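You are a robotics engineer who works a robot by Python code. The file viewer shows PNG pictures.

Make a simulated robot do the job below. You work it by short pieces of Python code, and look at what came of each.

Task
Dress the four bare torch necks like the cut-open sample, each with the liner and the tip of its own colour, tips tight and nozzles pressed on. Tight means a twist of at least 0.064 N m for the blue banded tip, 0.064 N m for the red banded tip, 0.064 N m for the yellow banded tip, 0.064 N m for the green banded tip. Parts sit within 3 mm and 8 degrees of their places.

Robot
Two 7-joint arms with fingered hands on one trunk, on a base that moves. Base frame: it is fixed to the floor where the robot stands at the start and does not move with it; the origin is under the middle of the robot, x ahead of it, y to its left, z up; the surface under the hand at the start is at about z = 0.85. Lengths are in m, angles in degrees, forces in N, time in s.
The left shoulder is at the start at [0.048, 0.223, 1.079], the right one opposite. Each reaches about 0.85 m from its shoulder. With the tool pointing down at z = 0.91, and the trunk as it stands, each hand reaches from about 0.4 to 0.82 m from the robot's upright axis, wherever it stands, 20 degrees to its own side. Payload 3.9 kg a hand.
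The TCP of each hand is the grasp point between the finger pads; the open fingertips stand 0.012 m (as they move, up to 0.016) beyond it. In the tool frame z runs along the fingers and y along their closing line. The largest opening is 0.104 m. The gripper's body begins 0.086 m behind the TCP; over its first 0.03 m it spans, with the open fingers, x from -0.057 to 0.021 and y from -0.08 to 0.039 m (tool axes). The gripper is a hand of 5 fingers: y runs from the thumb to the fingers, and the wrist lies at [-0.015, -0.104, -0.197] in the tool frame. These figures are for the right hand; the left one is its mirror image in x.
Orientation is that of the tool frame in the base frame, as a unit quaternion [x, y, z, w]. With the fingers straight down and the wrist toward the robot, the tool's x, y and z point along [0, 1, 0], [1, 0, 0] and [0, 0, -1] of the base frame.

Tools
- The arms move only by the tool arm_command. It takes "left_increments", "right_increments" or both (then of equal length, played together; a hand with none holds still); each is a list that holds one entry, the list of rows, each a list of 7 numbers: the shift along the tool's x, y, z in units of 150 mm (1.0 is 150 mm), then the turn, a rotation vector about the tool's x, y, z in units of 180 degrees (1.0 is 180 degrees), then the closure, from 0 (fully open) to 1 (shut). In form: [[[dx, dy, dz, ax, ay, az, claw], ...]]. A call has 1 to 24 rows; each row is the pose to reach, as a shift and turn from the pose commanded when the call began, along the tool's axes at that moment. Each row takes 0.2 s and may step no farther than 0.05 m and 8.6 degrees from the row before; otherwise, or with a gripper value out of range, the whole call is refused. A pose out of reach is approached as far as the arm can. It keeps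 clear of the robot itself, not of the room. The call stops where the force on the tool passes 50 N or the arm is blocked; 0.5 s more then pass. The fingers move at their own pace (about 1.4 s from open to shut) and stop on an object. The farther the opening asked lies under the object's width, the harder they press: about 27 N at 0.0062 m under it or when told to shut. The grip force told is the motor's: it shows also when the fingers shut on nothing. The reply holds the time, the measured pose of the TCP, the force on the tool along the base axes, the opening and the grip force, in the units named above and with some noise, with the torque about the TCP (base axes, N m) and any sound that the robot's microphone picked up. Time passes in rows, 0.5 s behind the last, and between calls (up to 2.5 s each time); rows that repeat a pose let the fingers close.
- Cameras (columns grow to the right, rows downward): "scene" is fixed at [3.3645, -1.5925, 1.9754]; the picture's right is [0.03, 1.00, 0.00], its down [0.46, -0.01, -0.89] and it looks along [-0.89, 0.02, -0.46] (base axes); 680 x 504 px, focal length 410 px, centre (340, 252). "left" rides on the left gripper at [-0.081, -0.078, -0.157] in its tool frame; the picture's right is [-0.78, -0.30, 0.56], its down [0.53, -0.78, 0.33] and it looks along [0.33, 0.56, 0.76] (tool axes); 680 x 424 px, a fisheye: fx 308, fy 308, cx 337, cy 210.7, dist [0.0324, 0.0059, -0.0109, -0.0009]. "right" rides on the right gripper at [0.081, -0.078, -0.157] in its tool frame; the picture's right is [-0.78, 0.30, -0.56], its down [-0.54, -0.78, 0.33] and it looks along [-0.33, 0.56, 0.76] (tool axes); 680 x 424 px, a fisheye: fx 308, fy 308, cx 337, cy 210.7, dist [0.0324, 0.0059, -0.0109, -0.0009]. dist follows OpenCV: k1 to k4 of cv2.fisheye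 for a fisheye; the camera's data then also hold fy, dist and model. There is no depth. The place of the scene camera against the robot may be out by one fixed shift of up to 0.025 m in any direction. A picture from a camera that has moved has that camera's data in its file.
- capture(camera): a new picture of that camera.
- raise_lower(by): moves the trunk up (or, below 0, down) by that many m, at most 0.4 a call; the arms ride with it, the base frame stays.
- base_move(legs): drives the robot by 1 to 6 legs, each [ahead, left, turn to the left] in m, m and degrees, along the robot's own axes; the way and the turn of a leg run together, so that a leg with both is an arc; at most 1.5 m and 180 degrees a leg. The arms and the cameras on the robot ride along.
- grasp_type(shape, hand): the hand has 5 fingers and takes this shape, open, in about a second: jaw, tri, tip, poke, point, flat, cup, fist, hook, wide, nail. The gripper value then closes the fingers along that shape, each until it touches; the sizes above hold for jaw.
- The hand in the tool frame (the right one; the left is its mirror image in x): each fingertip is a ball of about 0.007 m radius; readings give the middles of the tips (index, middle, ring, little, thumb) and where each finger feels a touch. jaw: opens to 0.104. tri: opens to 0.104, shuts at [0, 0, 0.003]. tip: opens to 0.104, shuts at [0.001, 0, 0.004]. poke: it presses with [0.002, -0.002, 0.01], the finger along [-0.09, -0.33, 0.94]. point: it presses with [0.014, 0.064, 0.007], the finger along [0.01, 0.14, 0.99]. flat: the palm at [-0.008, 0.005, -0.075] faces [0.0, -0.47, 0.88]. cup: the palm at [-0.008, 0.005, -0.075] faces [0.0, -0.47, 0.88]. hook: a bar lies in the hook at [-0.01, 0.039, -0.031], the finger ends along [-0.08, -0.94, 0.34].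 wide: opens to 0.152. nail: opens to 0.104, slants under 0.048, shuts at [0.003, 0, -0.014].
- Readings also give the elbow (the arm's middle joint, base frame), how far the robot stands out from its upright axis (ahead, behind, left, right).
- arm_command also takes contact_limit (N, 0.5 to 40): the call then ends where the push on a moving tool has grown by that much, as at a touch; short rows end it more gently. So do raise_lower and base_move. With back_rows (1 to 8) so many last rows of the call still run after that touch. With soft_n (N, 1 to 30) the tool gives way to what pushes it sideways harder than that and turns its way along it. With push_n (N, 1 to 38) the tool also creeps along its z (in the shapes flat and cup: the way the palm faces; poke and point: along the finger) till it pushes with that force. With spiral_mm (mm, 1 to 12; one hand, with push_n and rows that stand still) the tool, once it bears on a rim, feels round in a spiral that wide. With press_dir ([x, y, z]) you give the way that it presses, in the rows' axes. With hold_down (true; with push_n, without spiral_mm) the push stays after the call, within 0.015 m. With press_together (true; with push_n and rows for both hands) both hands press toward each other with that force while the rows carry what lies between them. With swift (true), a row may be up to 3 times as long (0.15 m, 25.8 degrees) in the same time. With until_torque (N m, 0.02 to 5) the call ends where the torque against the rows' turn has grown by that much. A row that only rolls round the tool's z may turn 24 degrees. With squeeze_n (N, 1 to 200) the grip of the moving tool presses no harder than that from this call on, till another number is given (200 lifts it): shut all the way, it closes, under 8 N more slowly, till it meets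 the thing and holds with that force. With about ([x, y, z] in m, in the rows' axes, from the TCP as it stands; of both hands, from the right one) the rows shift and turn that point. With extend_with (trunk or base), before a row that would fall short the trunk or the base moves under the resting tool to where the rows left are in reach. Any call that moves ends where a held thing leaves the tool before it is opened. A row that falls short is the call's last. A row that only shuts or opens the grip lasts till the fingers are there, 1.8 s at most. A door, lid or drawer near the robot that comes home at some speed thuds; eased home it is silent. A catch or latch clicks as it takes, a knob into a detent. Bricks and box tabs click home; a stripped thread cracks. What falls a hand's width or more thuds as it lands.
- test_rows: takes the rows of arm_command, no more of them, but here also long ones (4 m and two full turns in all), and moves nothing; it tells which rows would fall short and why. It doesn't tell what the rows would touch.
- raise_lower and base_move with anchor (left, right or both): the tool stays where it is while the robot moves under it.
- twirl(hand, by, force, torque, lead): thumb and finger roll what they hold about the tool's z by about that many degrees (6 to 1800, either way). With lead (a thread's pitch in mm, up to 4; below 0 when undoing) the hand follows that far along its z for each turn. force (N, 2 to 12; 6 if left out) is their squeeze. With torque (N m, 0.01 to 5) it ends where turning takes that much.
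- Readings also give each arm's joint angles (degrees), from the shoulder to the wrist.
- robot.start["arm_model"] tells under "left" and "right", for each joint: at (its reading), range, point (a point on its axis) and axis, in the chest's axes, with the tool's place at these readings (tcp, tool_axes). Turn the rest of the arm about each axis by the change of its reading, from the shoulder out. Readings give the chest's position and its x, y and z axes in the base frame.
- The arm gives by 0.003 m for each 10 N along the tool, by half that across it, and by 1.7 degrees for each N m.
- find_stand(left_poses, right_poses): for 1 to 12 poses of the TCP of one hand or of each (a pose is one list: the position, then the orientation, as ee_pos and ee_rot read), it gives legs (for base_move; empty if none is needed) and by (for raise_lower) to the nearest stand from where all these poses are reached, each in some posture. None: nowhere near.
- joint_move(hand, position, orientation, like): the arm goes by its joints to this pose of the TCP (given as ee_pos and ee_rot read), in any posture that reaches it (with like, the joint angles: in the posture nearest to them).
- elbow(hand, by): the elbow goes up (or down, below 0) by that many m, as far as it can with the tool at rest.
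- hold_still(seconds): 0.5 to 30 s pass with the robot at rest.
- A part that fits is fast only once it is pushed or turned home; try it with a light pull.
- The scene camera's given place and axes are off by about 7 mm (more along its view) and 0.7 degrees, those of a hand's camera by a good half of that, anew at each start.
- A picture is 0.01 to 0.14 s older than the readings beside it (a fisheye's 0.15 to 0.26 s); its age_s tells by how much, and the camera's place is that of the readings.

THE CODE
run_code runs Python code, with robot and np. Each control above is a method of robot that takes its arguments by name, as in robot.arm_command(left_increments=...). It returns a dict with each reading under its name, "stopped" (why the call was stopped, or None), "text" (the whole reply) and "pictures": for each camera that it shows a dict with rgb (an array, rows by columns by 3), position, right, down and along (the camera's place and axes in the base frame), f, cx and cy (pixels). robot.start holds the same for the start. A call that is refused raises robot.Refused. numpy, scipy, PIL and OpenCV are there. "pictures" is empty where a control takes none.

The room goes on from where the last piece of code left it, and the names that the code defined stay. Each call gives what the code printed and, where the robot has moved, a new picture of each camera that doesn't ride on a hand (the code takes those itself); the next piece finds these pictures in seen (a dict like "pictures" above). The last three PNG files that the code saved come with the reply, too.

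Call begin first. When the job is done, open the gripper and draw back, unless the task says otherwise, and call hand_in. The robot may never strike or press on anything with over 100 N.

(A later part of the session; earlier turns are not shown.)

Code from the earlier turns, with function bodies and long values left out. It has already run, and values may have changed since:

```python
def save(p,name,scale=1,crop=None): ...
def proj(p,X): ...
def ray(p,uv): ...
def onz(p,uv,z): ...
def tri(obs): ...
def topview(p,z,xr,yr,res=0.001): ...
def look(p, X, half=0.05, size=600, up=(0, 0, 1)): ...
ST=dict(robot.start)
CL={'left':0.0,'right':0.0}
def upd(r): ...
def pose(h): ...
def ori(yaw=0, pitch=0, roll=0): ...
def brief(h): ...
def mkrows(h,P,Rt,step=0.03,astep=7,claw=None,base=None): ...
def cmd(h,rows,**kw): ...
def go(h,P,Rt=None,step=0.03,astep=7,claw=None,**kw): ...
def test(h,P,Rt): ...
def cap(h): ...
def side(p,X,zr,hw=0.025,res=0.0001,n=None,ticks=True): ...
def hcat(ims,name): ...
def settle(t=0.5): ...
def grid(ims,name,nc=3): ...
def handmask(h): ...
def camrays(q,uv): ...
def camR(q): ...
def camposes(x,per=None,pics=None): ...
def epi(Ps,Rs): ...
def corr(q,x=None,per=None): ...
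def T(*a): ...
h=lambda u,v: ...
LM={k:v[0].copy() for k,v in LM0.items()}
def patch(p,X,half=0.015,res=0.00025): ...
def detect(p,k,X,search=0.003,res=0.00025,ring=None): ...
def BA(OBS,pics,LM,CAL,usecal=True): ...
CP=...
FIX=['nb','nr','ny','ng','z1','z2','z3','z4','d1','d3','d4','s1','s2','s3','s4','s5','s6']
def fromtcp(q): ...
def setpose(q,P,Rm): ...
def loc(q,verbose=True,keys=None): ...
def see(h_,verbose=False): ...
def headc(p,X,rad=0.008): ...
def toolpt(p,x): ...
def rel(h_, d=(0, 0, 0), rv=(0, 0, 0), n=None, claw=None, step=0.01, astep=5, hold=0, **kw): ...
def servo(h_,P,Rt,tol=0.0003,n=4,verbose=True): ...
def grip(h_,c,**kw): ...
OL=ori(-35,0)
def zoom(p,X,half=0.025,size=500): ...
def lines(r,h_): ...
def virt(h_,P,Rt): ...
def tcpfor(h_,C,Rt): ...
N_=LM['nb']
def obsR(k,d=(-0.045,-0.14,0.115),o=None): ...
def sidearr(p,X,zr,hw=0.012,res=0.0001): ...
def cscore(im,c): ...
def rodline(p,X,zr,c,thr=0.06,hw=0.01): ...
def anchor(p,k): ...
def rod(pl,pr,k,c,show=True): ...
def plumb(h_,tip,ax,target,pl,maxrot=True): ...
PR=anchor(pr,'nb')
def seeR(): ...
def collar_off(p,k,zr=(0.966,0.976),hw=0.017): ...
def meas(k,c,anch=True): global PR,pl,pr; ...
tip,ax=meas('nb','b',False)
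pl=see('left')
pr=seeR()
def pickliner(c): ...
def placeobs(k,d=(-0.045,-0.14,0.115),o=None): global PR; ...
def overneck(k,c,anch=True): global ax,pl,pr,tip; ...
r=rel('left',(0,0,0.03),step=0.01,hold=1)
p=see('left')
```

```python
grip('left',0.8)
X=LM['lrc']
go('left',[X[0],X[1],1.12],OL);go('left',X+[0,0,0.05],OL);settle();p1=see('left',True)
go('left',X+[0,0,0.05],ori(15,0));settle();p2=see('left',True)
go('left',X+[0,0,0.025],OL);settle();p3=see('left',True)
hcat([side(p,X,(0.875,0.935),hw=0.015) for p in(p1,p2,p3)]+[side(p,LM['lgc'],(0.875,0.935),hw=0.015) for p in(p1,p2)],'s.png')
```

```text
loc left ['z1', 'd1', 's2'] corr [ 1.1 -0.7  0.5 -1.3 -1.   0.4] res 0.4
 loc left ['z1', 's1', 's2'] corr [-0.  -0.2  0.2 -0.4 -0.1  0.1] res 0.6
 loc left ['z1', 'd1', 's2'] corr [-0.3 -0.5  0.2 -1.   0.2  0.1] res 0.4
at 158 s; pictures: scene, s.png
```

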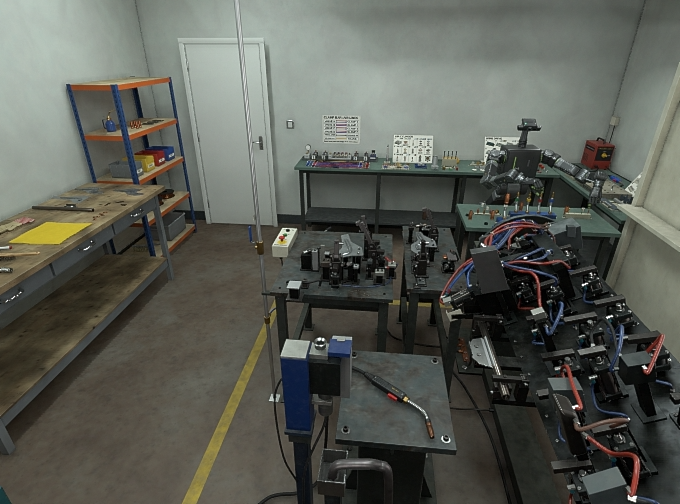

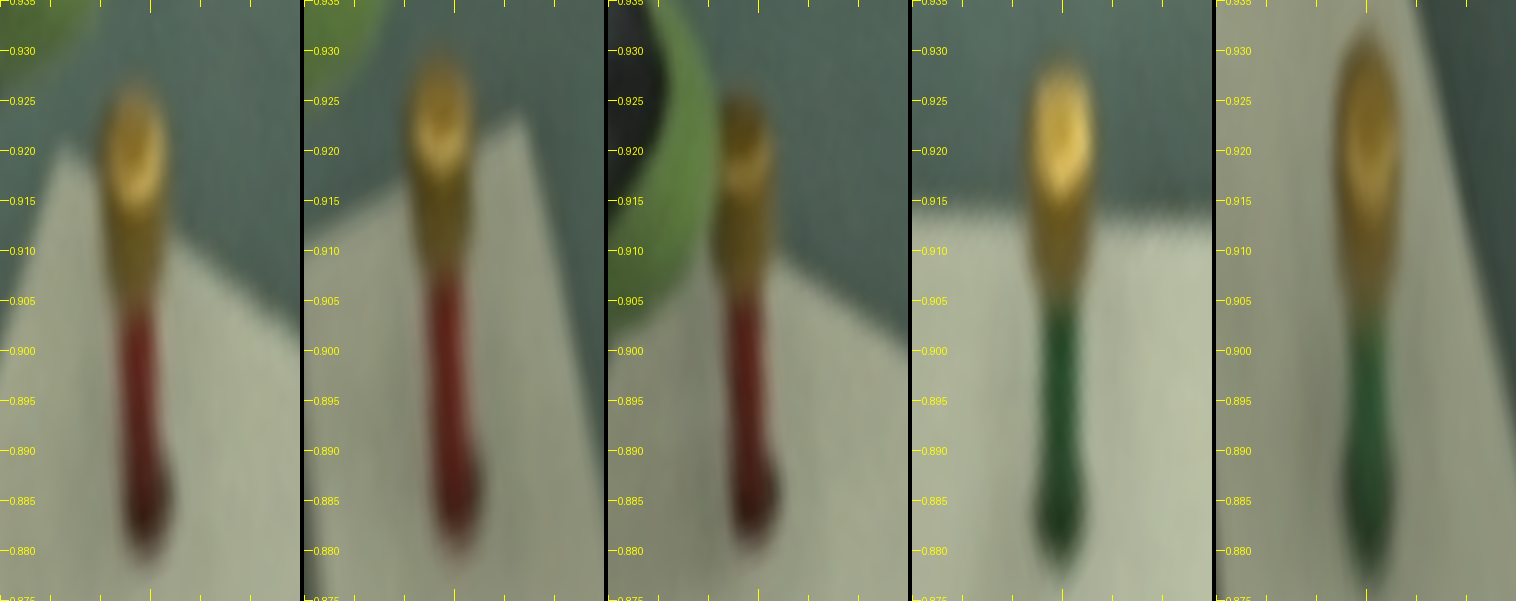

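```python
def pinchliner(X):
    G=X+[0,0,0.0035]-OL.apply([-0.0007,-0.0012,0])
    p=see('left');rel('left',G-p['T'][0],np.degrees((OL*p['T'][1].inv()).as_rotvec()),hold=2,step=0.007,claw=0.82)
    p=servo('left',G,OL,tol=0.0006,n=3);a=zoom(p,X,size=400)
    r=grip('left',0.88,squeeze_n=7);r=settle();print(r['left_width'],r['left_finger_force'],r['left_fingertips'][::4],r.get('left_touch'));b=zoom(see('left'),X,size=400)
    r=grip('left',1.0,squeeze_n=7);r=settle();print(r['left_width'],r['left_finger_force'],r['left_fingertips'][::4],r.get('left_touch'),r['left_mean force'])
    p=see('left');print(p['T'][0]-G);hcat([a,b,zoom(p,X,size=400)],'l.png')
pinchliner(LM['lrc']+[-0.0004,0.0007,0])
```

```text
servo [ 0.16 -1.25  0.25] [-0.41  0.    0.28]
 servo [-0.41 -0.29  0.54] [ 0.13 -0.07  0.35]
0.0112 0.1 [[-0.0004, 0.0147, 0.0037], [0.0005, -0.014, 0.0026]] None
0.0 6.8 [[-0.0014, 0.0042, 0.0049], [-0.0008, -0.0082, 0.0028]] [[0.0008, 0.0029, 0.0049], None, None, None, [0.0022, -0.0025, 0.003]] [-0.86, -2.14, 0.53]
[ 0.0001 -0.0005 -0.0002]
at 164 s; pictures: scene, l.png
```

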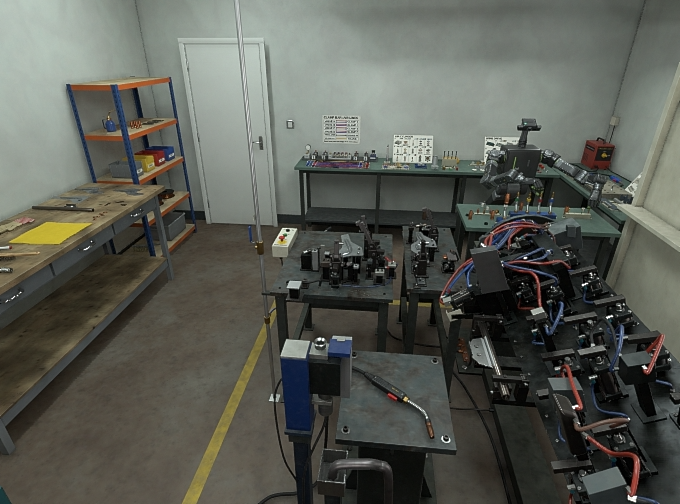

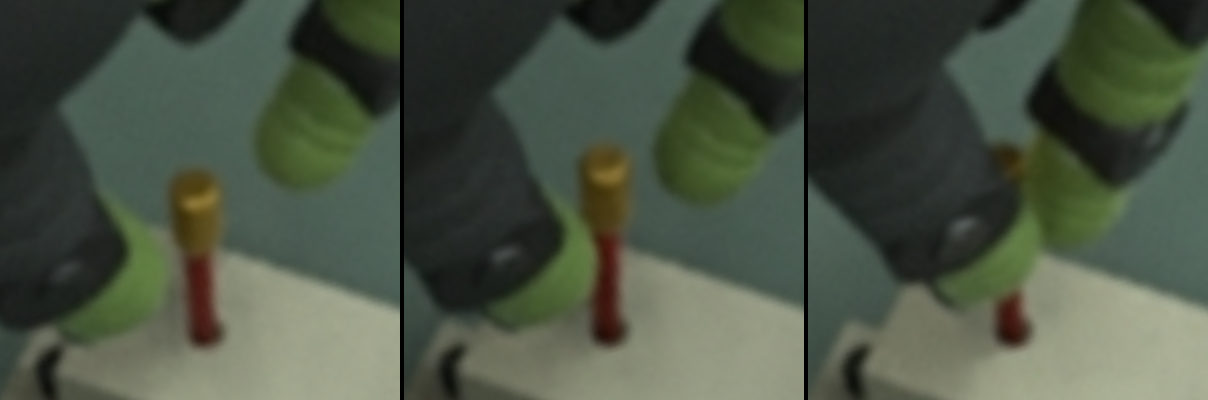

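```python
grip('left',0.8);rel('left',(0,0,0.06),hold=1)
r=upd(robot.grasp_type(shape='tri',hand='left'));CL['left']=0;print(r['left_fingertips'],r['left_width'])
ims=[]
for c in(0.6,0.8,0.9,0.95,1.0):
    grip('left',c);r=settle();print(c,r['left_width'],r['left_finger_force'],r['left_fingertips']);
    p=see('left');ims.append(zoom(p,p['T'][0],0.03,350))
hcat(ims[1:],'l.png');grip('left',0.75)
hcat([side(p,LM['lrc'],(0.875,0.935),hw=0.015)],'s.png')
```

```text
[[-0.0086, 0.0568, 0.0023], [0.0093, 0.0551, 0.005], [0.0248, -0.0073, -0.056], [0.0362, -0.0084, -0.0616], [0.0003, -0.0596, 0.0022]] 0.0978
0.6 0.0407 0.0 [[-0.0086, 0.0276, 0.0033], [0.0094, 0.0272, 0.004], [0.0248, -0.0073, -0.056], [0.0362, -0.0084, -0.0616], [0.0002, -0.0289, 0.0035]]
0.8 0.0221 0.0 [[-0.0089, 0.0169, 0.0049], [0.0092, 0.0175, 0.0046], [0.0245, -0.007, -0.0553], [0.0361, -0.0079, -0.061], [0.0002, -0.0186, 0.0036]]
0.9 0.0093 0.1 [[-0.0074, 0.0122, 0.0043], [0.0096, 0.0114, 0.0046], [0.0245, -0.007, -0.0553], [0.0362, -0.0076, -0.0622], [-0.0004, -0.0138, 0.0031]]
0.95 0.006 0.0 [[-0.0078, 0.0099, 0.0032], [0.009, 0.0093, 0.0043], [0.0251, -0.0069, -0.0549], [0.0357, -0.0078, -0.0621], [-0.0007, -0.0099, 0.0031]]
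1.0 0.0001 7.2 [[-0.01, 0.0041, 0.0038], [0.008, 0.0025, 0.0038], [0.0251, -0.0071, -0.0636], [0.0359, -0.0071, -0.0687], [-0.0004, -0.0036, 0.002]]
at 179 s; pictures: scene, l.png, s.png
```

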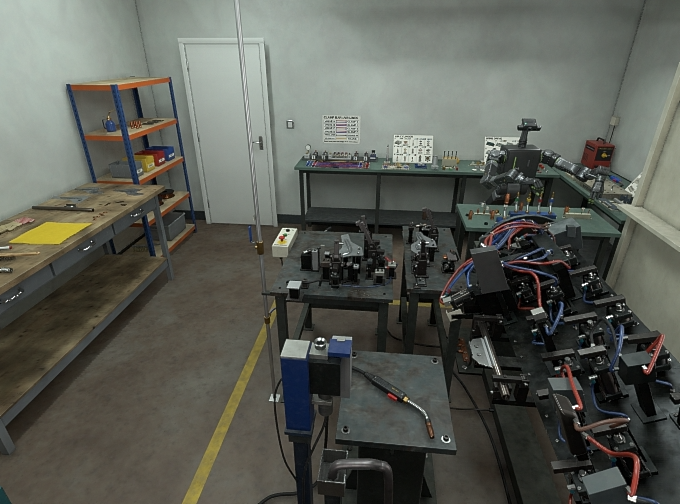

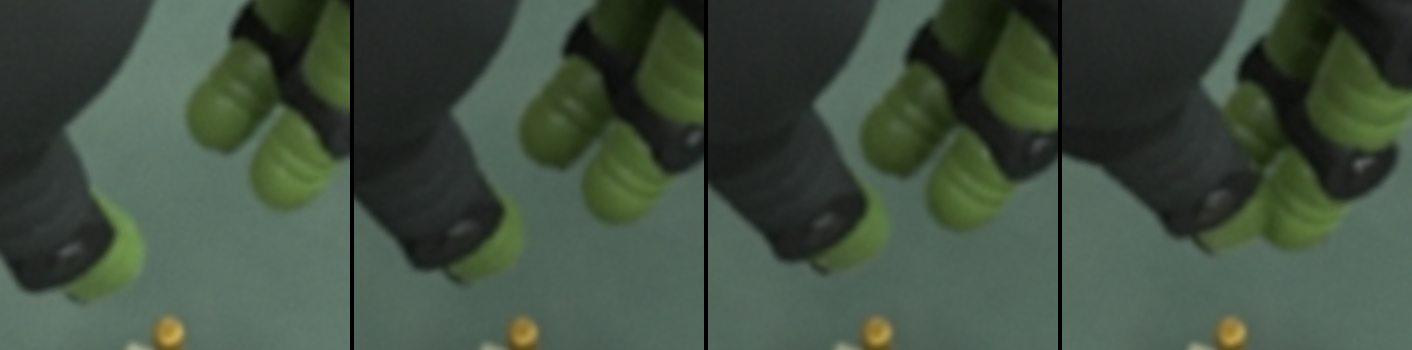

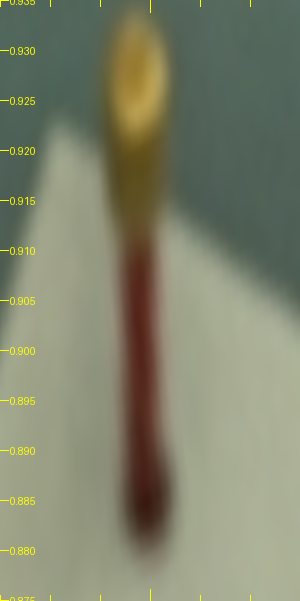

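```python
upd(robot.grasp_type(shape='tip',hand='left'));CL['left']=0;grip('left',0.8)
def headpos(p,X,ztop=0.923,r0=0.003):
    im,ss,zs,O,r=sidearr(p,X,(ztop-0.012,ztop+0.014),0.007)
    s=np.clip(((im[...,0]-im[...,2])/(im.sum(2)+10)-0.05)/0.14,0,1)*(im[...,0]>im[...,1]*0.98)
    n=np.array([-r[1],r[0],0.]);v=np.array([X[0],X[1],ztop])-p['position'];te=-v[2]/np.hypot(*v[:2])
    w=s.sum(1)*0.0001;i0=np.argmax(w>0.003);rows=slice(i0+20,i0+70)
    lat=(s[rows]*ss).sum()/s[rows].sum();zedge=zs[i0]
    along=(zedge-ztop)/te-r0*0.866
    return np.r_[(O+r*lat+n*along)[:2],ztop-0.005]
for p in(CP[15],CP[20],p1,p2): print(np.round((headpos(p,LM['lgc'])-LM['lgc'])*1000,2))
p=see('left');H=headpos(p,LM['lrc']);print('red',(H-LM['lrc'])*1000)
def pinchliner(X0,off=(-0.002,-0.0005),sq=4):
    p=see('left');X=headpos(p,X0);G=X+[0,0,0.0035]-OL.apply([*off,0])
    rel('left',G-p['T'][0],np.degrees((OL*p['T'][1].inv()).as_rotvec()),hold=2,step=0.007,claw=0.8)
    for i in range(5):
        p=see('left');X=headpos(p,X0);t=p['T'][1].inv().apply(X-p['T'][0]);e=t-[*off,0.0035];print(' head in tool',np.round(t*1000,2))
        if (np.abs(e)<[0.0005,0.0007,0.001]).all() or i==4: break
        rel('left',p['T'][1].apply(e)*0.8,hold=2)
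    a=zoom(p,X,size=400)
    r=grip('left',1.0,squeeze_n=sq);r=settle();print(r['left_width'],r['left_finger_force'],r['left_fingertips'][::4],r.get('left_touch'),r['left_mean force'])
    p=see('left');hcat([a,zoom(p,X,size=400)],'l.png')
pinchliner(LM['lrc'])
```

```text
[-0.65 -0.04 -0.36]
[-0.4  -0.15 -0.36]
[-0.46  0.23 -0.36]
[ 0.11 -0.14 -0.36]
red [1.7333 1.9348 0.    ]
 head in tool [-4.75 -1.56  3.68]
 head in tool [-1.73  0.14  3.09]
0.0013 4.6 [[-0.0011, 0.0059, 0.0038], [-0.0001, -0.0105, 0.0031]] [[-0.0011, 0.0024, 0.0052], None, None, None, [0.0008, -0.0055, 0.0031]] [0.21, -0.35, 0.21]
at 187 s; pictures: scene, l.png
```

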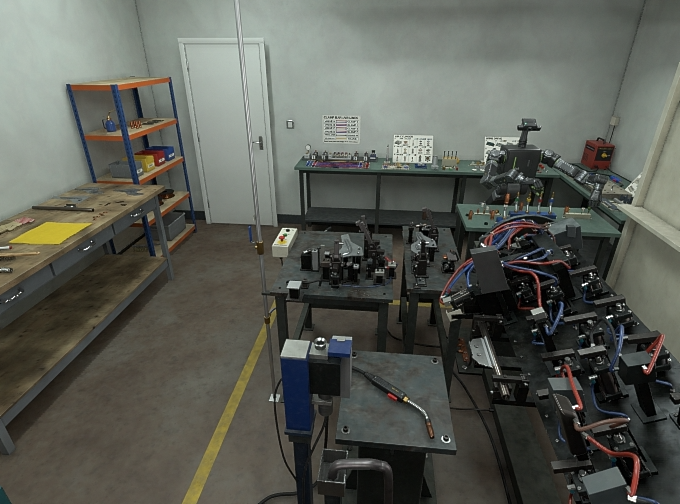

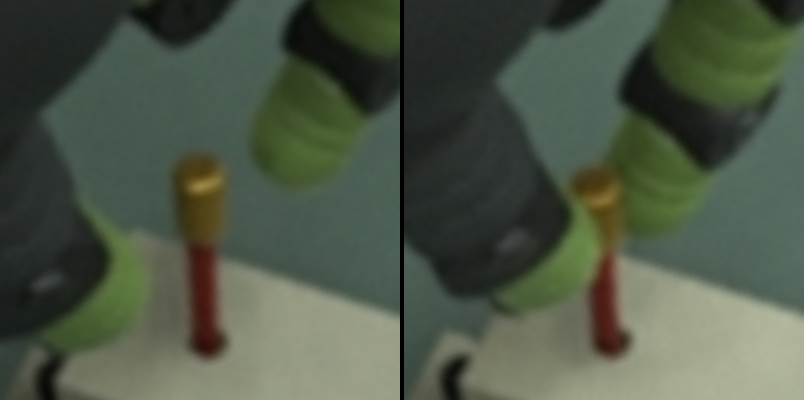

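```python
def held(h_):
    t=ST.get(h_+'_touch') if (h_+'_touch:') in ST['text'] else None
    return t is not None and t[0] is not None and t[4] is not None
def liftliner():
    for dz,st in((0.006,0.002),(0.034,0.004),(0.03,0.01)):
        r=rel('left',(0,0,dz),step=st,hold=2);print(r['left_width'],r['left_finger_force'],r.get('left_touch'),r['left_mean force'],r['stopped'])
        if not held('left'): raise Exception('lost')
    p=see('left');hcat([zoom(p,p['T'][0]-[0,0,0.035],0.04,400)],'l.png')
liftliner()
PR=see('right',True)
overneck('nr','r')
```

```text
0.0013 3.6 [[-0.0017, 0.002, 0.0046], None, None, None, [-0.0006, -0.005, 0.0028]] [0.81, -0.26, -0.36] None
0.0003 3.6 [[-0.0017, 0.0016, 0.0039], None, None, None, [-0.0001, -0.0042, 0.0028]] [-0.17, -0.34, -0.3] None
0.0003 4.3 [[-0.0008, 0.002, 0.004], None, None, None, [-0.0003, -0.0051, 0.003]] [0.48, -0.09, 0.18] None
 loc right ['nr', 'ny', 'z1', 's2'] corr [-0.3 -0.9 -0.1 -0.5  0.9  1.9] res 0.9
left t 198.9 p [ 0.5836 -0.0559  1.1258] F [0.6, 0.6, -0.6] T [0.02, 0.0, 0.02] w 0.0003 g 4.0 stop None
  collar L,R [ 0.38 25.58] [-0.28 25.32] rod tip off mm [-7.17  3.13 32.88] lean deg [ 3.43 -1.28] q 1.0 0.97 seen end z 1.0467
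  collar L,R [ 0.27 25.6 ] [-0.18 25.41] rod tip off mm [ 1.41  0.22 14.83] lean deg [ 0.59 -0.04] q 1.0 1.0 seen end z 1.0362
  collar L,R [ 0.52 25.44] [-0.18 25.4 ] rod tip off mm [ 1.36 -0.01  4.26] lean deg [ 0.27 -0.06] q 1.0 1.0 seen end z 1.0286
  collar L,R [ 0.42 25.42] [-0.16 25.35] rod tip off mm [ 0.74 -0.07  3.97] lean deg [ 0.29 -0.13] q 1.0 1.0 seen end z 1.0286
  collar L,R [ 0.34 25.46] [-0.2 25.4] rod tip off mm [0.48 0.75 4.01] lean deg [ 0.34 -0.16] q 1.0 1.0 seen end z 1.0287
  collar L,R [ 0.33 25.47] [-0.19 25.4 ] rod tip off mm [-0.32 -0.04  4.59] lean deg [ 0.47 -0.17] q 1.0 1.0 seen end z 1.0286
at 204 s; pictures: scene, l.png, s.png
```

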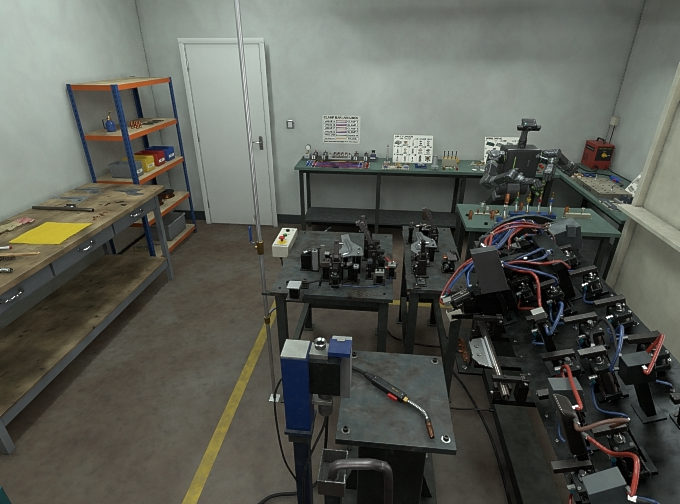

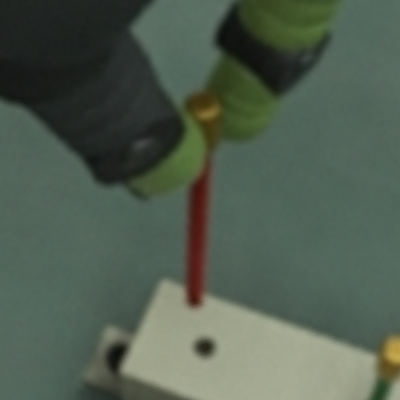

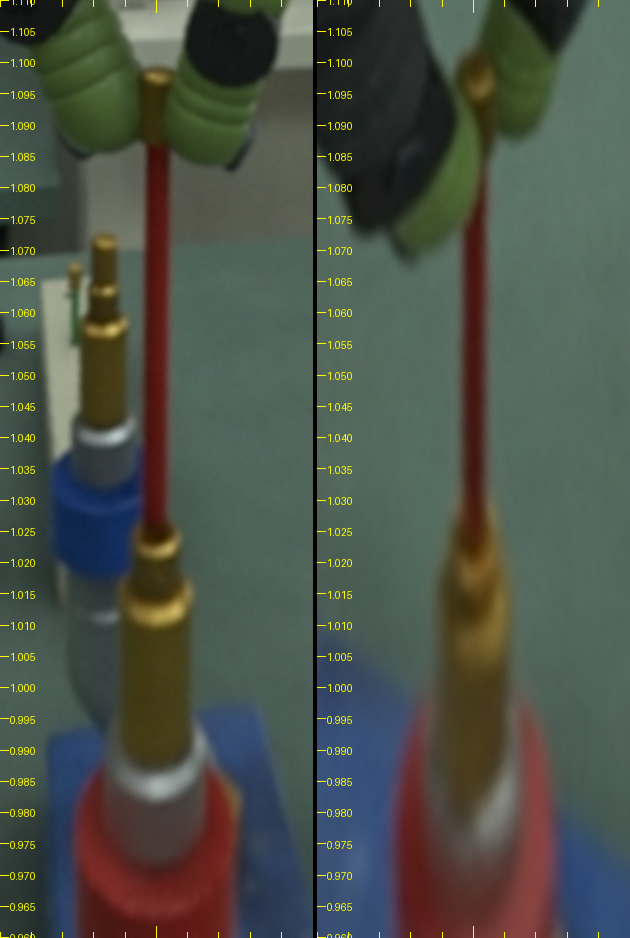

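```python
def insertliner(k,c):
    global tip,ax,pl,pr
    e=LM[k]-tip
    r=rel('left',(e[0]*0.5,e[1]*0.5,-0.010),step=0.001,hold=2,contact_limit=2.0);brief('left');print(r.get('left_mean force'),r.get('left_touch'))
    tip,ax=meas(k,c,False);a=side(pr,LM[k],(1.0,1.10),res=0.00014)
    if r['stopped'] or np.degrees(np.linalg.norm(ax[:2]))>2 or r['left_mean force'][2]>1 or np.linalg.norm((tip-LM[k])[:2])>0.0012:
        hcat([a,side(pl,LM[k],(1.0,1.10),res=0.00014)],'s.png');raise Exception('check')
    top=tip+ax*0.06;e=LM[k]-top
    r=rel('left',(e[0],e[1],-0.025),step=0.0025,hold=2,contact_limit=2.5);brief('left');print(r.get('left_mean force'))
    if r['stopped']: raise Exception('stop')
    r=rel('left',(0,0,-0.022),step=0.002,hold=2,contact_limit=2.5);brief('left');print(r.get('left_mean force'))
    if r['stopped']: raise Exception('stop')
    r=rel('left',(0,0,-0.0065),step=0.0007,hold=2,contact_limit=2.0);brief('left');print(r.get('left_mean force'))
    grip('left',0.78);rel('left',(0,0,0.04),hold=1)
    pl=see('left');pr=seeR();FIX.remove(k)
    hcat([a,side(pr,LM[k],(1.0,1.07),res=0.0001),side(pl,LM[k],(1.0,1.07),res=0.0001)],'s.png')
insertliner('nr','r')
```

```text
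left t 206.8 p [ 0.5867 -0.0574  1.0868] F [0.0, 0.7, -0.8] T [-0.02, 0.02, -0.02] w 0.0003 g 3.2 stop None
[-0.2, -0.19, -0.31] [[-0.0012, 0.0024, 0.0042], None, None, None, [-0.0003, -0.005, 0.003]]
  collar L,R [ 0.22 25.28] [-0.21 25.36] rod tip off mm [-0.18 -0.25 -6.45] lean deg [ 0.25 -0.84] q 1.0 1.0 seen end z 1.0287
left t 209.6 p [ 0.5873 -0.0573  1.062 ] F [-0.2, -0.8, 0.0] T [-0.02, 0.01, 0.01] w 0.0003 g 4.1 stop None
[0.16, 0.28, -0.36]
left t 212.6 p [ 0.5862 -0.056   1.04  ] F [-1.7, -1.4, 1.1] T [-0.03, 0.02, 0.01] w 0.0003 g 4.1 stop stopped in row 13 (left hand): the force on the tool changed by as much as was asked; the commanded pose now lies on the row's line, as far along as the tool got
[-2.2, -0.6, 1.06]
Traceback (most recent call last):
  File "code34", line 18, in <module>
    insertliner('nr','r')
    ~~~~~~~~~~~^^^^^^^^^^
  File "code34", line 13, in insertliner
    if r['stopped']: raise Exception('stop')
                     ^^^^^^^^^^^^^^^^^^^^^^^
Exception: stop
at 213 s; pictures: scene
```

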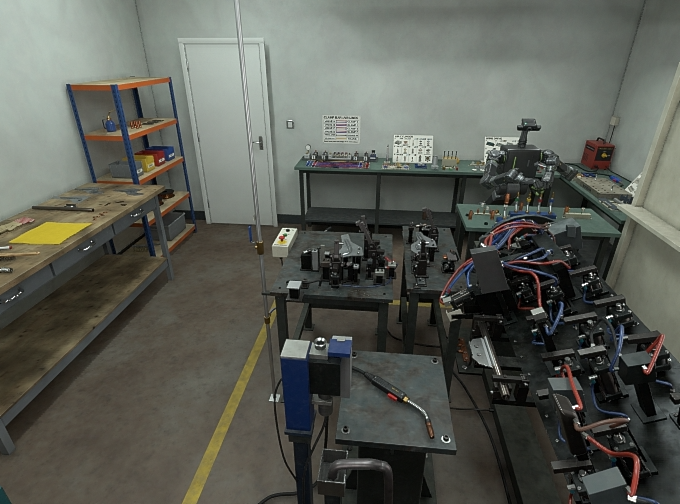

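```python
def finishliner(k):
    global pl,pr
    F=np.array(ST['left_mean force']);d=np.clip(F[:2]*0.0004,-0.001,0.001)
    rel('left',(d[0],d[1],0),hold=2);z=pose('left')[0][2]
    r=rel('left',(0,0,1.0335-z),step=0.0007,hold=2,contact_limit=2.5);brief('left');print(r.get('left_mean force'))
    grip('left',0.78);rel('left',(0,0,0.04),hold=1)
    pl=see('left');pr=seeR()
    if k in FIX: FIX.remove(k)
    hcat([side(pr,LM[k],(1.0,1.07),res=0.0001),side(pl,LM[k],(1.0,1.07),res=0.0001)],'s.png')
finishliner('nr')
```

```text
left t 215.9 p [ 0.5866 -0.0571  1.0336] F [0.0, 0.0, 0.5] T [-0.01, 0.02, 0.02] w 0.0003 g 4.1 stop None
[0.26, 0.1, 0.78]
at 219 s; pictures: scene, s.png
```

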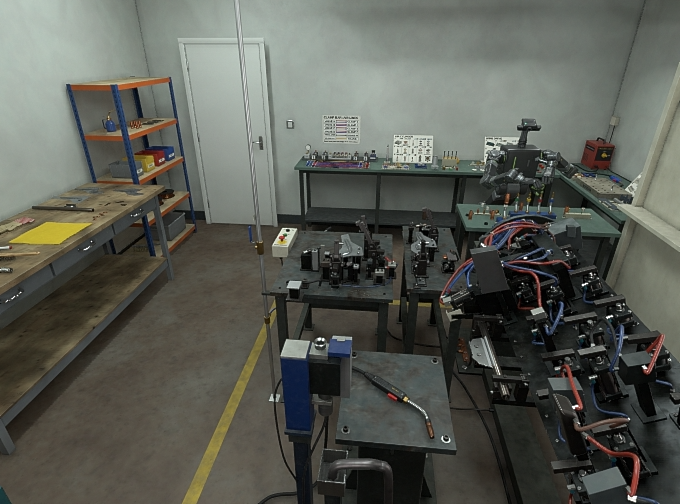

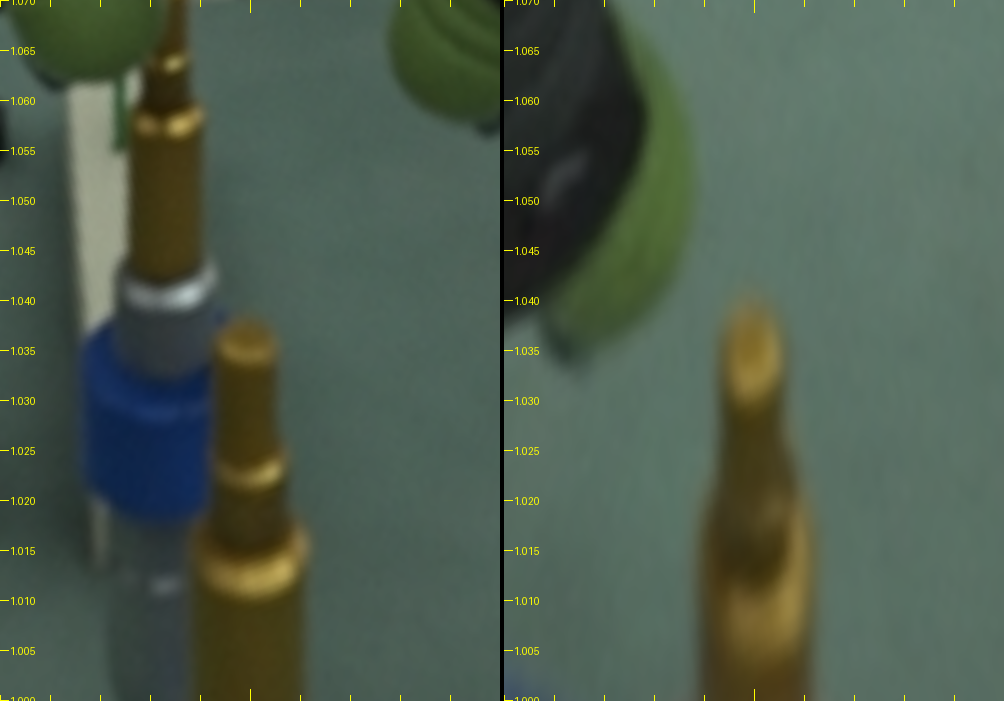

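```python
def toliner(c):
    X=LM['l'+c+'c'];p0=pose('left')[0]
    go('left',[p0[0],p0[1],1.11],OL,step=0.02);go('left',[X[0],X[1],1.11],OL);go('left',X+[0,0,0.045],OL,claw=0.8);settle()
toliner('y');pinchliner(LM['lyc'])
placeobs('ny',(-0.065,-0.13,0.13),ori(40,40))
```

```text
head in tool [-5.05  1.16  2.47]
 head in tool [-2.16 -0.7   3.35]
0.0029 4.1 [[-0.0017, 0.006, 0.0034], [-0.001, -0.01, 0.0025]] [[-0.0006, 0.0008, 0.0038], None, None, None, [0.0016, -0.0047, 0.0025]] [0.34, 0.33, 0.08]
every row is in reach
right t 231.9 p [ 0.6834 -0.2225  1.0826] F [0.1, 0.0, 0.6] T [0.01, 0.01, 0.02] w 0.0158 g 0.0 stop None
elbow [0.2685, -0.3997, 1.0208]
 loc right ['ny', 'ng', 'z1'] corr [-0.6  0.3 -0.1  0.3  0.2 -0.6] res 0.1
at 232 s; pictures: scene, l.png
```

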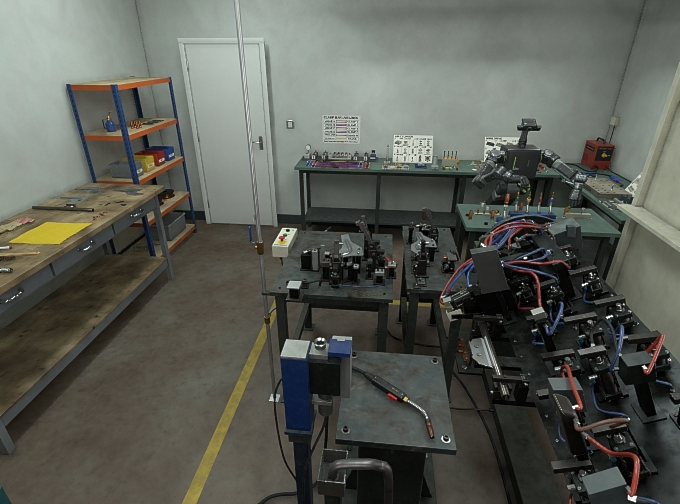

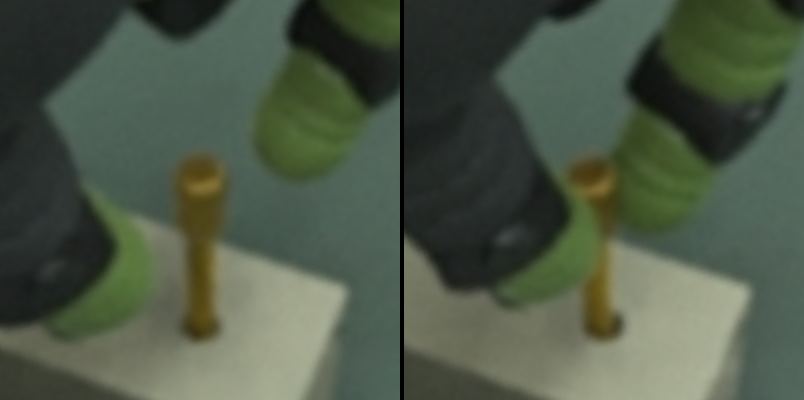

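```python
liftliner()
PR=see('right',True)
overneck('ny','y')
```

```text
0.0032 3.9 [[-0.0012, 0.002, 0.0033], None, None, None, [0.0001, -0.0058, 0.0015]] [0.14, -0.16, -0.24] None
0.004 4.3 [[-0.0012, 0.0016, 0.0034], None, None, None, [-0.0003, -0.006, 0.0033]] [0.0, -0.08, 0.05] None
0.004 4.1 [[-0.0008, 0.0028, 0.0039], None, None, None, [0.0006, -0.0052, 0.0027]] [0.07, 0.03, -0.35] None
 loc right ['ny', 'ng', 'z1'] corr [-0.3 -0.3 -0.2  0.4  0.1 -0.6] res 0.1
left t 242.5 p [ 0.5713 -0.1385  1.1243] F [-0.5, 0.3, -0.3] T [-0.01, 0.03, -0.02] w 0.0036 g 4.1 stop None
  collar L,R [ 0.29 25.99] [-0.48 25.43] rod tip off mm [-6.74  0.8  31.42] lean deg [ 2.92 -1.77] q 1.0 1.0 seen end z 1.0506
  collar L,R [ 0.21 25.62] [-0.46 25.49] rod tip off mm [-0.49  1.88 15.68] lean deg [ 0.49 -0.08] q 1.0 0.86 seen end z 1.0379
  collar L,R [ 0.38 25.77] [-0.43 25.53] rod tip off mm [ 1.9  -1.04  4.3 ] lean deg [-1.08  1.19] q 1.0 1.0 seen end z 1.0286
  collar L,R [ 0.33 25.56] [-0.36 25.54] rod tip off mm [ 1.23 -0.02  4.16] lean deg [-1.17  1.11] q 1.0 1.0 seen end z 1.0285
  collar L,R [ 0.33 25.55] [-0.37 25.53] rod tip off mm [-0.88  0.72  4.63] lean deg [-0.3   0.75] q 1.0 1.0 seen end z 1.0286
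  collar L,R [ 0.25 25.63] [-0.38 25.52] rod tip off mm [-0.29  0.23  4.42] lean deg [-0.28  0.69] q 1.0 1.0 seen end z 1.0284
at 249 s; pictures: scene, l.png, s.png
```

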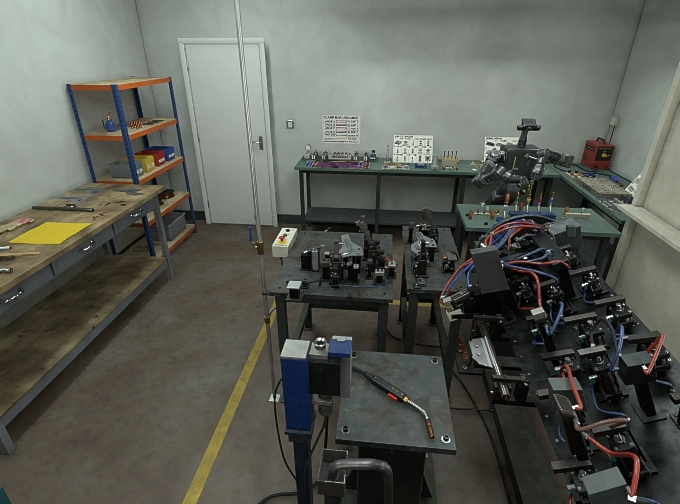

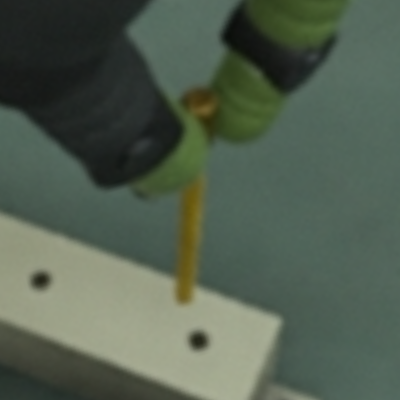

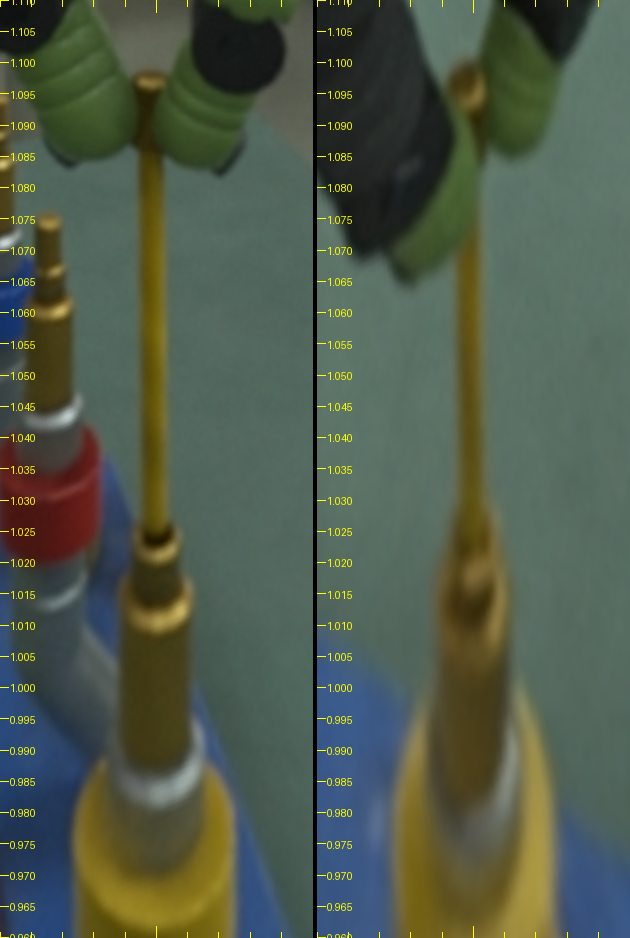

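```python
def insertliner(k,c):
    global tip,ax,pl,pr
    e=LM[k]-tip
    r=rel('left',(e[0]*0.5,e[1]*0.5,-0.010),step=0.001,hold=2,contact_limit=2.0);brief('left');print(r.get('left_mean force'),r.get('left_touch'))
    tip,ax=meas(k,c,False);a=side(pr,LM[k],(1.0,1.10),res=0.00014);hcat([a,side(pl,LM[k],(1.0,1.10),res=0.00014)],'r.png')
    if r['stopped'] or np.degrees(np.linalg.norm(ax[:2]))>2.5 or r['left_mean force'][2]>1 or np.linalg.norm((tip-LM[k])[:2])>0.0012: raise Exception('check')
    top=tip+ax*0.06;e=LM[k]-top
    r=rel('left',(e[0],e[1],-0.025),step=0.0025,hold=2,contact_limit=2.5);brief('left');print(r.get('left_mean force'))
    if r['stopped']: raise Exception('stop')
    d=np.clip(np.array(r['left_mean force'][:2])*0.0005,-0.001,0.001)
    r=rel('left',(d[0],d[1],-0.022),step=0.002,hold=2,contact_limit=2.5);brief('left');print(r.get('left_mean force'))
    if pose('left')[0][2]>1.046: raise Exception('stop')
    finishliner(k)
insertliner('ny','y')
```

```text
left t 251.7 p [ 0.5747 -0.1357  1.0872] F [-0.3, 0.0, 0.6] T [-0.01, 0.0, -0.01] w 0.0024 g 4.0 stop None
[-0.11, -0.21, -0.23] [[-0.0014, 0.0023, 0.004], None, None, None, [0.0, -0.0044, 0.003]]
  collar L,R [ 0.19 25.58] [-0.43 25.51] rod tip off mm [ 0.07  0.61 -5.82] lean deg [-0.28  0.49] q 1.0 1.0 seen end z 1.0287
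left t 254.5 p [ 0.5752 -0.1392  1.0622] F [-0.6, 0.7, 0.0] T [0.01, 0.02, -0.03] w 0.0025 g 3.9 stop None
[-0.47, 0.27, 1.18]
left t 257.5 p [ 0.5749 -0.1376  1.04  ] F [-1.2, 0.1, 0.4] T [0.02, 0.0, -0.05] w 0.0008 g 3.0 stop None
[-0.77, -0.06, 0.18]
left t 260.8 p [ 0.5753 -0.1375  1.0343] F [0.2, -0.8, -0.2] T [0.0, -0.03, -0.02] w 0.004 g 3.0 stop None
[0.01, -0.06, -0.29]
at 264 s; pictures: scene, r.png, s.png
```

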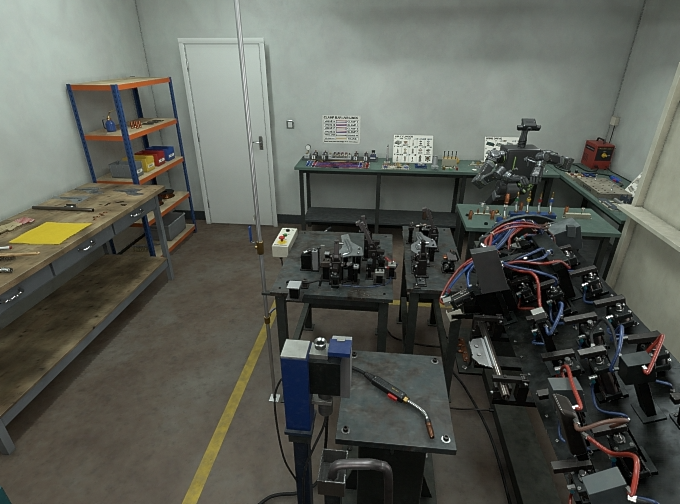

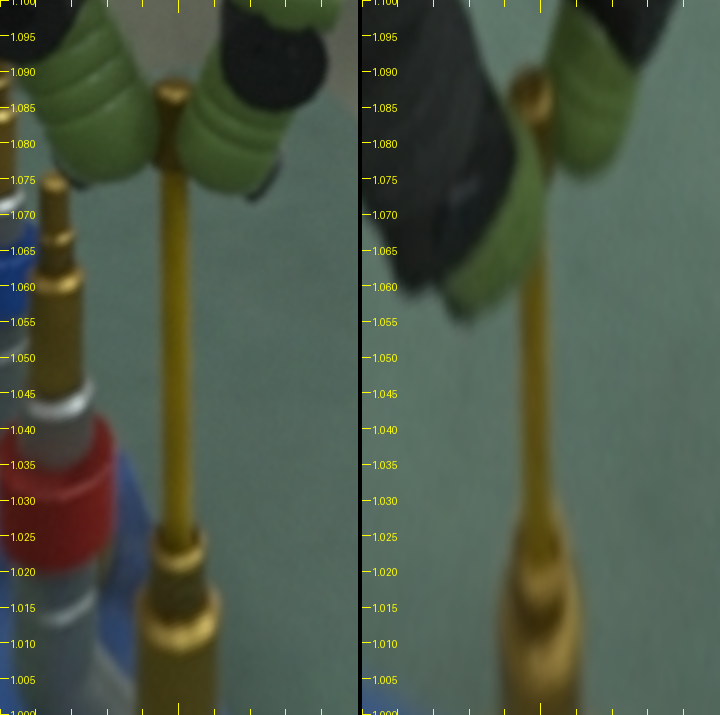

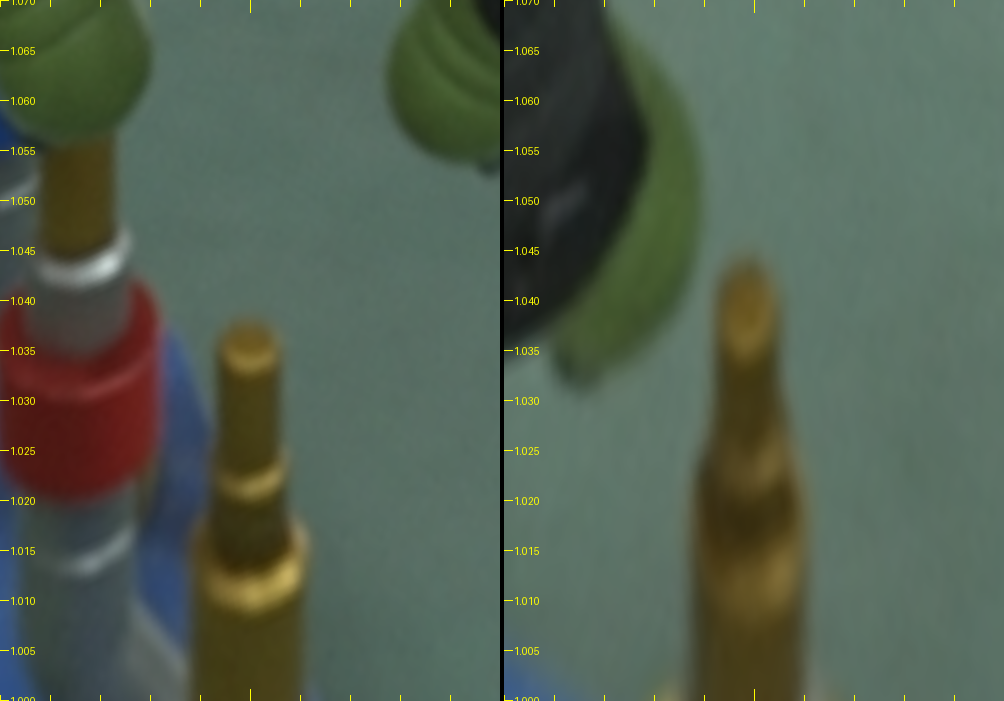

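```python
toliner('g');pinchliner(LM['lgc'])
for yaw,pitch,d in((45,50,(-0.065,-0.13,0.135)),(45,45,(-0.065,-0.13,0.145)),(50,50,(-0.065,-0.13,0.135))):
    o=ori(yaw,pitch);P=tcpfor('right',LM['ng']+d,o);v=virt('right',P,o)
    print(yaw,pitch,P,proj(v,LM['ng']),proj(v,LM['ng']-[0,0,0.055]),proj(v,LM['ng']+[0,0,0.08]),test('right',P,o)[:150].split('\n')[0])
```

```text
head in tool [-2.14 -1.96  5.86]
 head in tool [-2.66 -0.4   5.01]
 head in tool [-1.56 -0.44  3.36]
0.0001 2.6 [[-0.0005, 0.0064, 0.004], [0.0002, -0.0103, 0.0024]] [[0.0006, 0.0017, 0.0036], None, None, None, [0.0007, -0.0033, 0.0032]] [-0.04, -0.25, -0.01]
45 50 [ 0.675  -0.2793  1.1192] [ 69.8847 305.4505] [ 56.1059 363.0156] [117.8491 181.9337] every row is in reach
45 45 [ 0.6721 -0.2823  1.1143] [ 80.428  292.1408] [ 67.2605 345.5553] [124.3817 176.1848] every row is in reach
50 50 [ 0.6685 -0.2641  1.1192] [ 89.8902 313.9818] [ 73.4409 369.6923] [141.0022 194.5677] every row is in reach
at 276 s; pictures: scene, l.png
```

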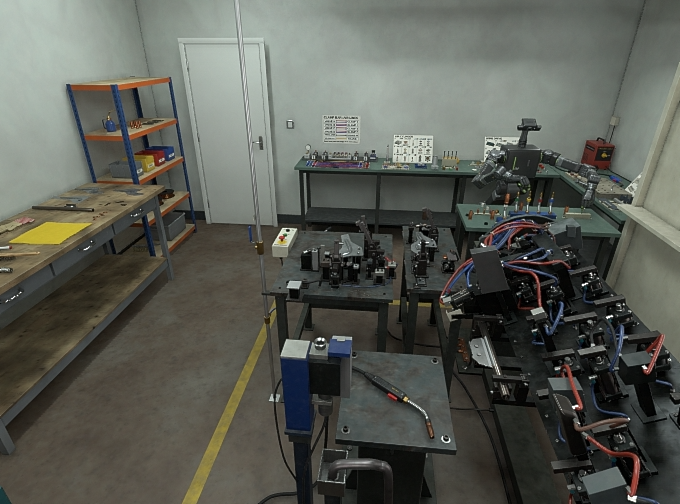

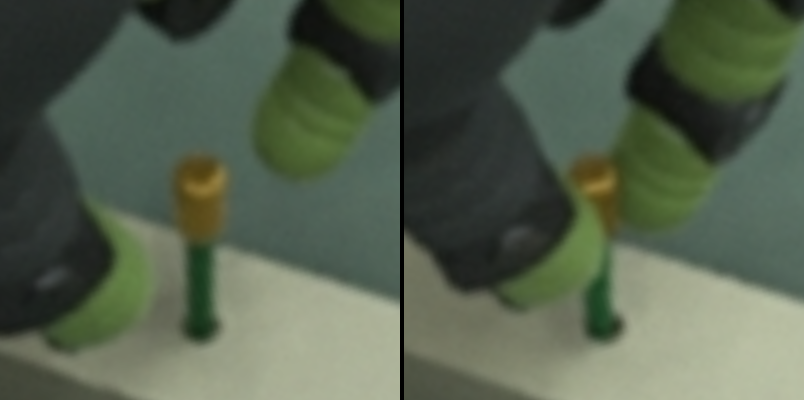

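```python
liftliner()
rel('right',(0,0,0.03))
placeobs('ng',(-0.065,-0.13,0.135),ori(45,50))
OL=ori(-45,0)
print(test('left',LM['ng']+[0,0,0.1],OL)[:150].split('\n')[0])
overneck('ng','g')
```

```text
0.0001 3.1 [[0.0008, 0.0026, 0.0049], None, None, None, [0.0008, -0.0044, 0.0026]] [-0.11, 0.08, -0.22] None
0.0001 3.1 [[0.0009, 0.0029, 0.0051], None, None, None, [0.0007, -0.0034, 0.0035]] [0.33, 0.51, 0.0] None
0.0001 2.4 [[-0.001, 0.0022, 0.0051], None, None, None, [0.0004, -0.0038, 0.0046]] [-0.25, 0.09, -0.33] None
every row is in reach
right t 284.0 p [ 0.6721 -0.2791  1.1182] F [-0.3, -0.9, 0.1] T [0.05, 0.01, 0.01] w 0.0158 g 0.1 stop None
elbow [0.2618, -0.4135, 1.0236]
 loc right ['ng', 'z1'] corr [-0.3  0.3  0.1 -0.2  0.2  0.6] res 0.1
every row is in reach
left t 291.7 p [ 0.5599 -0.2187  1.1237] F [-0.6, 0.2, 0.3] T [-0.01, 0.03, 0.0] w 0.0001 g 3.4 stop None
  collar L,R [ 0.29 25.19] [-0.32 24.95] rod tip off mm [-4.06  1.92 31.15] lean deg [ 1.37 -3.61] q 1.0 1.0 seen end z 1.0528
  collar L,R [ 0.   25.23] [-0.41 25.03] rod tip off mm [-0.37  2.58 16.05] lean deg [0.37 0.07] q 1.0 1.0 seen end z 1.038
  collar L,R [ 0.43 25.31] [-0.37 25.09] rod tip off mm [0.44 0.63 3.67] lean deg [0.41 0.07] q 1.0 1.0 seen end z 1.0289
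  collar L,R [ 0.32 25.24] [-0.4  25.08] rod tip off mm [-0.02  0.48  4.4 ] lean deg [0.39 0.09] q 1.0 1.0 seen end z 1.029
at 296 s; pictures: scene, l.png, s.png
```

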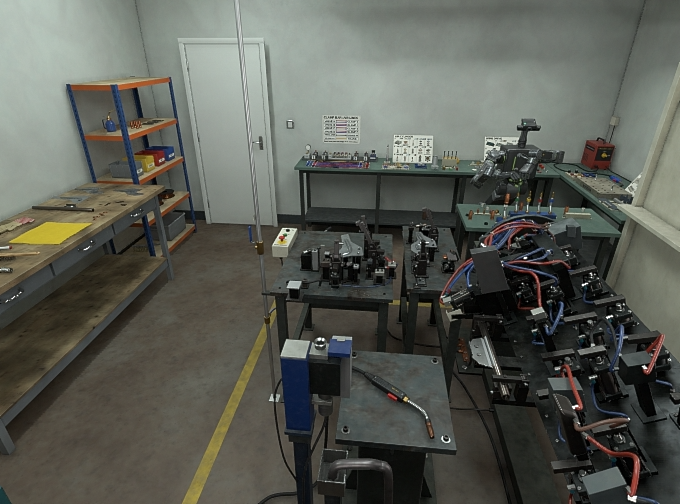

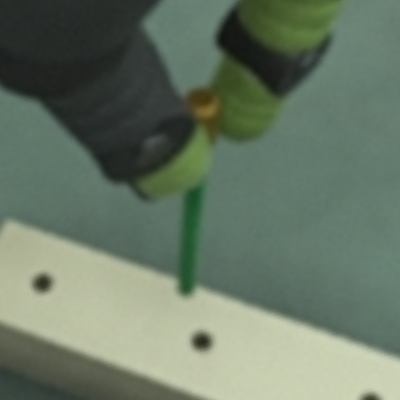

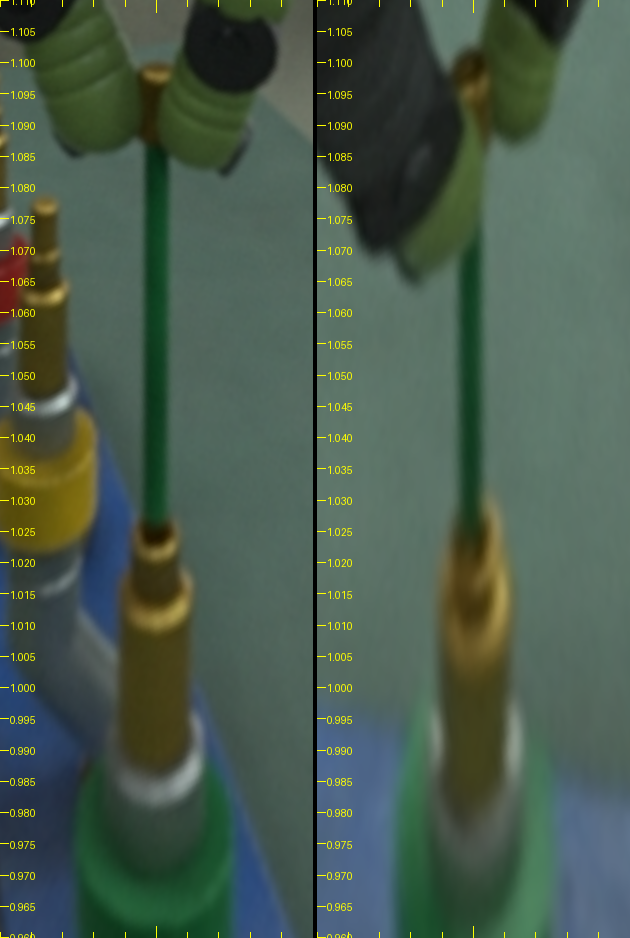

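```python
FIX.remove('ng');tip=tip+[0,0.0004,0]
insertliner('ng','g')
```

```text
left t 299.2 p [ 0.5626 -0.2155  1.0887] F [0.4, -0.2, -1.2] T [0.01, 0.0, 0.02] w 0.0001 g 3.0 stop None
[0.21, 0.45, 0.11] [[-0.0004, 0.0033, 0.0047], None, None, None, [0.0017, -0.0037, 0.0041]]
  collar L,R [ 0.13 25.27] [-0.4  25.08] rod tip off mm [-0.02 -0.06 -4.47] lean deg [0.53 0.02] q 1.0 1.0 seen end z 1.0288
left t 302.1 p [ 0.5616 -0.2177  1.0619] F [0.4, -0.1, -0.2] T [0.0, -0.01, -0.01] w 0.0001 g 3.0 stop None
[-0.14, 0.18, -0.32]
left t 305.1 p [ 0.5616 -0.2158  1.0418] F [-0.5, 0.8, 0.4] T [0.0, 0.01, 0.05] w 0.0001 g 2.6 stop None
[0.28, -0.08, 0.1]
left t 309.1 p [ 0.5614 -0.2147  1.0335] F [-0.6, -0.2, 0.8] T [-0.01, 0.02, -0.01] w 0.0001 g 2.7 stop stopped in row 14 (left hand): the force on the tool changed by as much as was asked; the commanded pose now lies on the row's line, as far along as the tool got
[0.17, -0.95, 2.62]
at 312 s; pictures: scene, r.png, s.png
```

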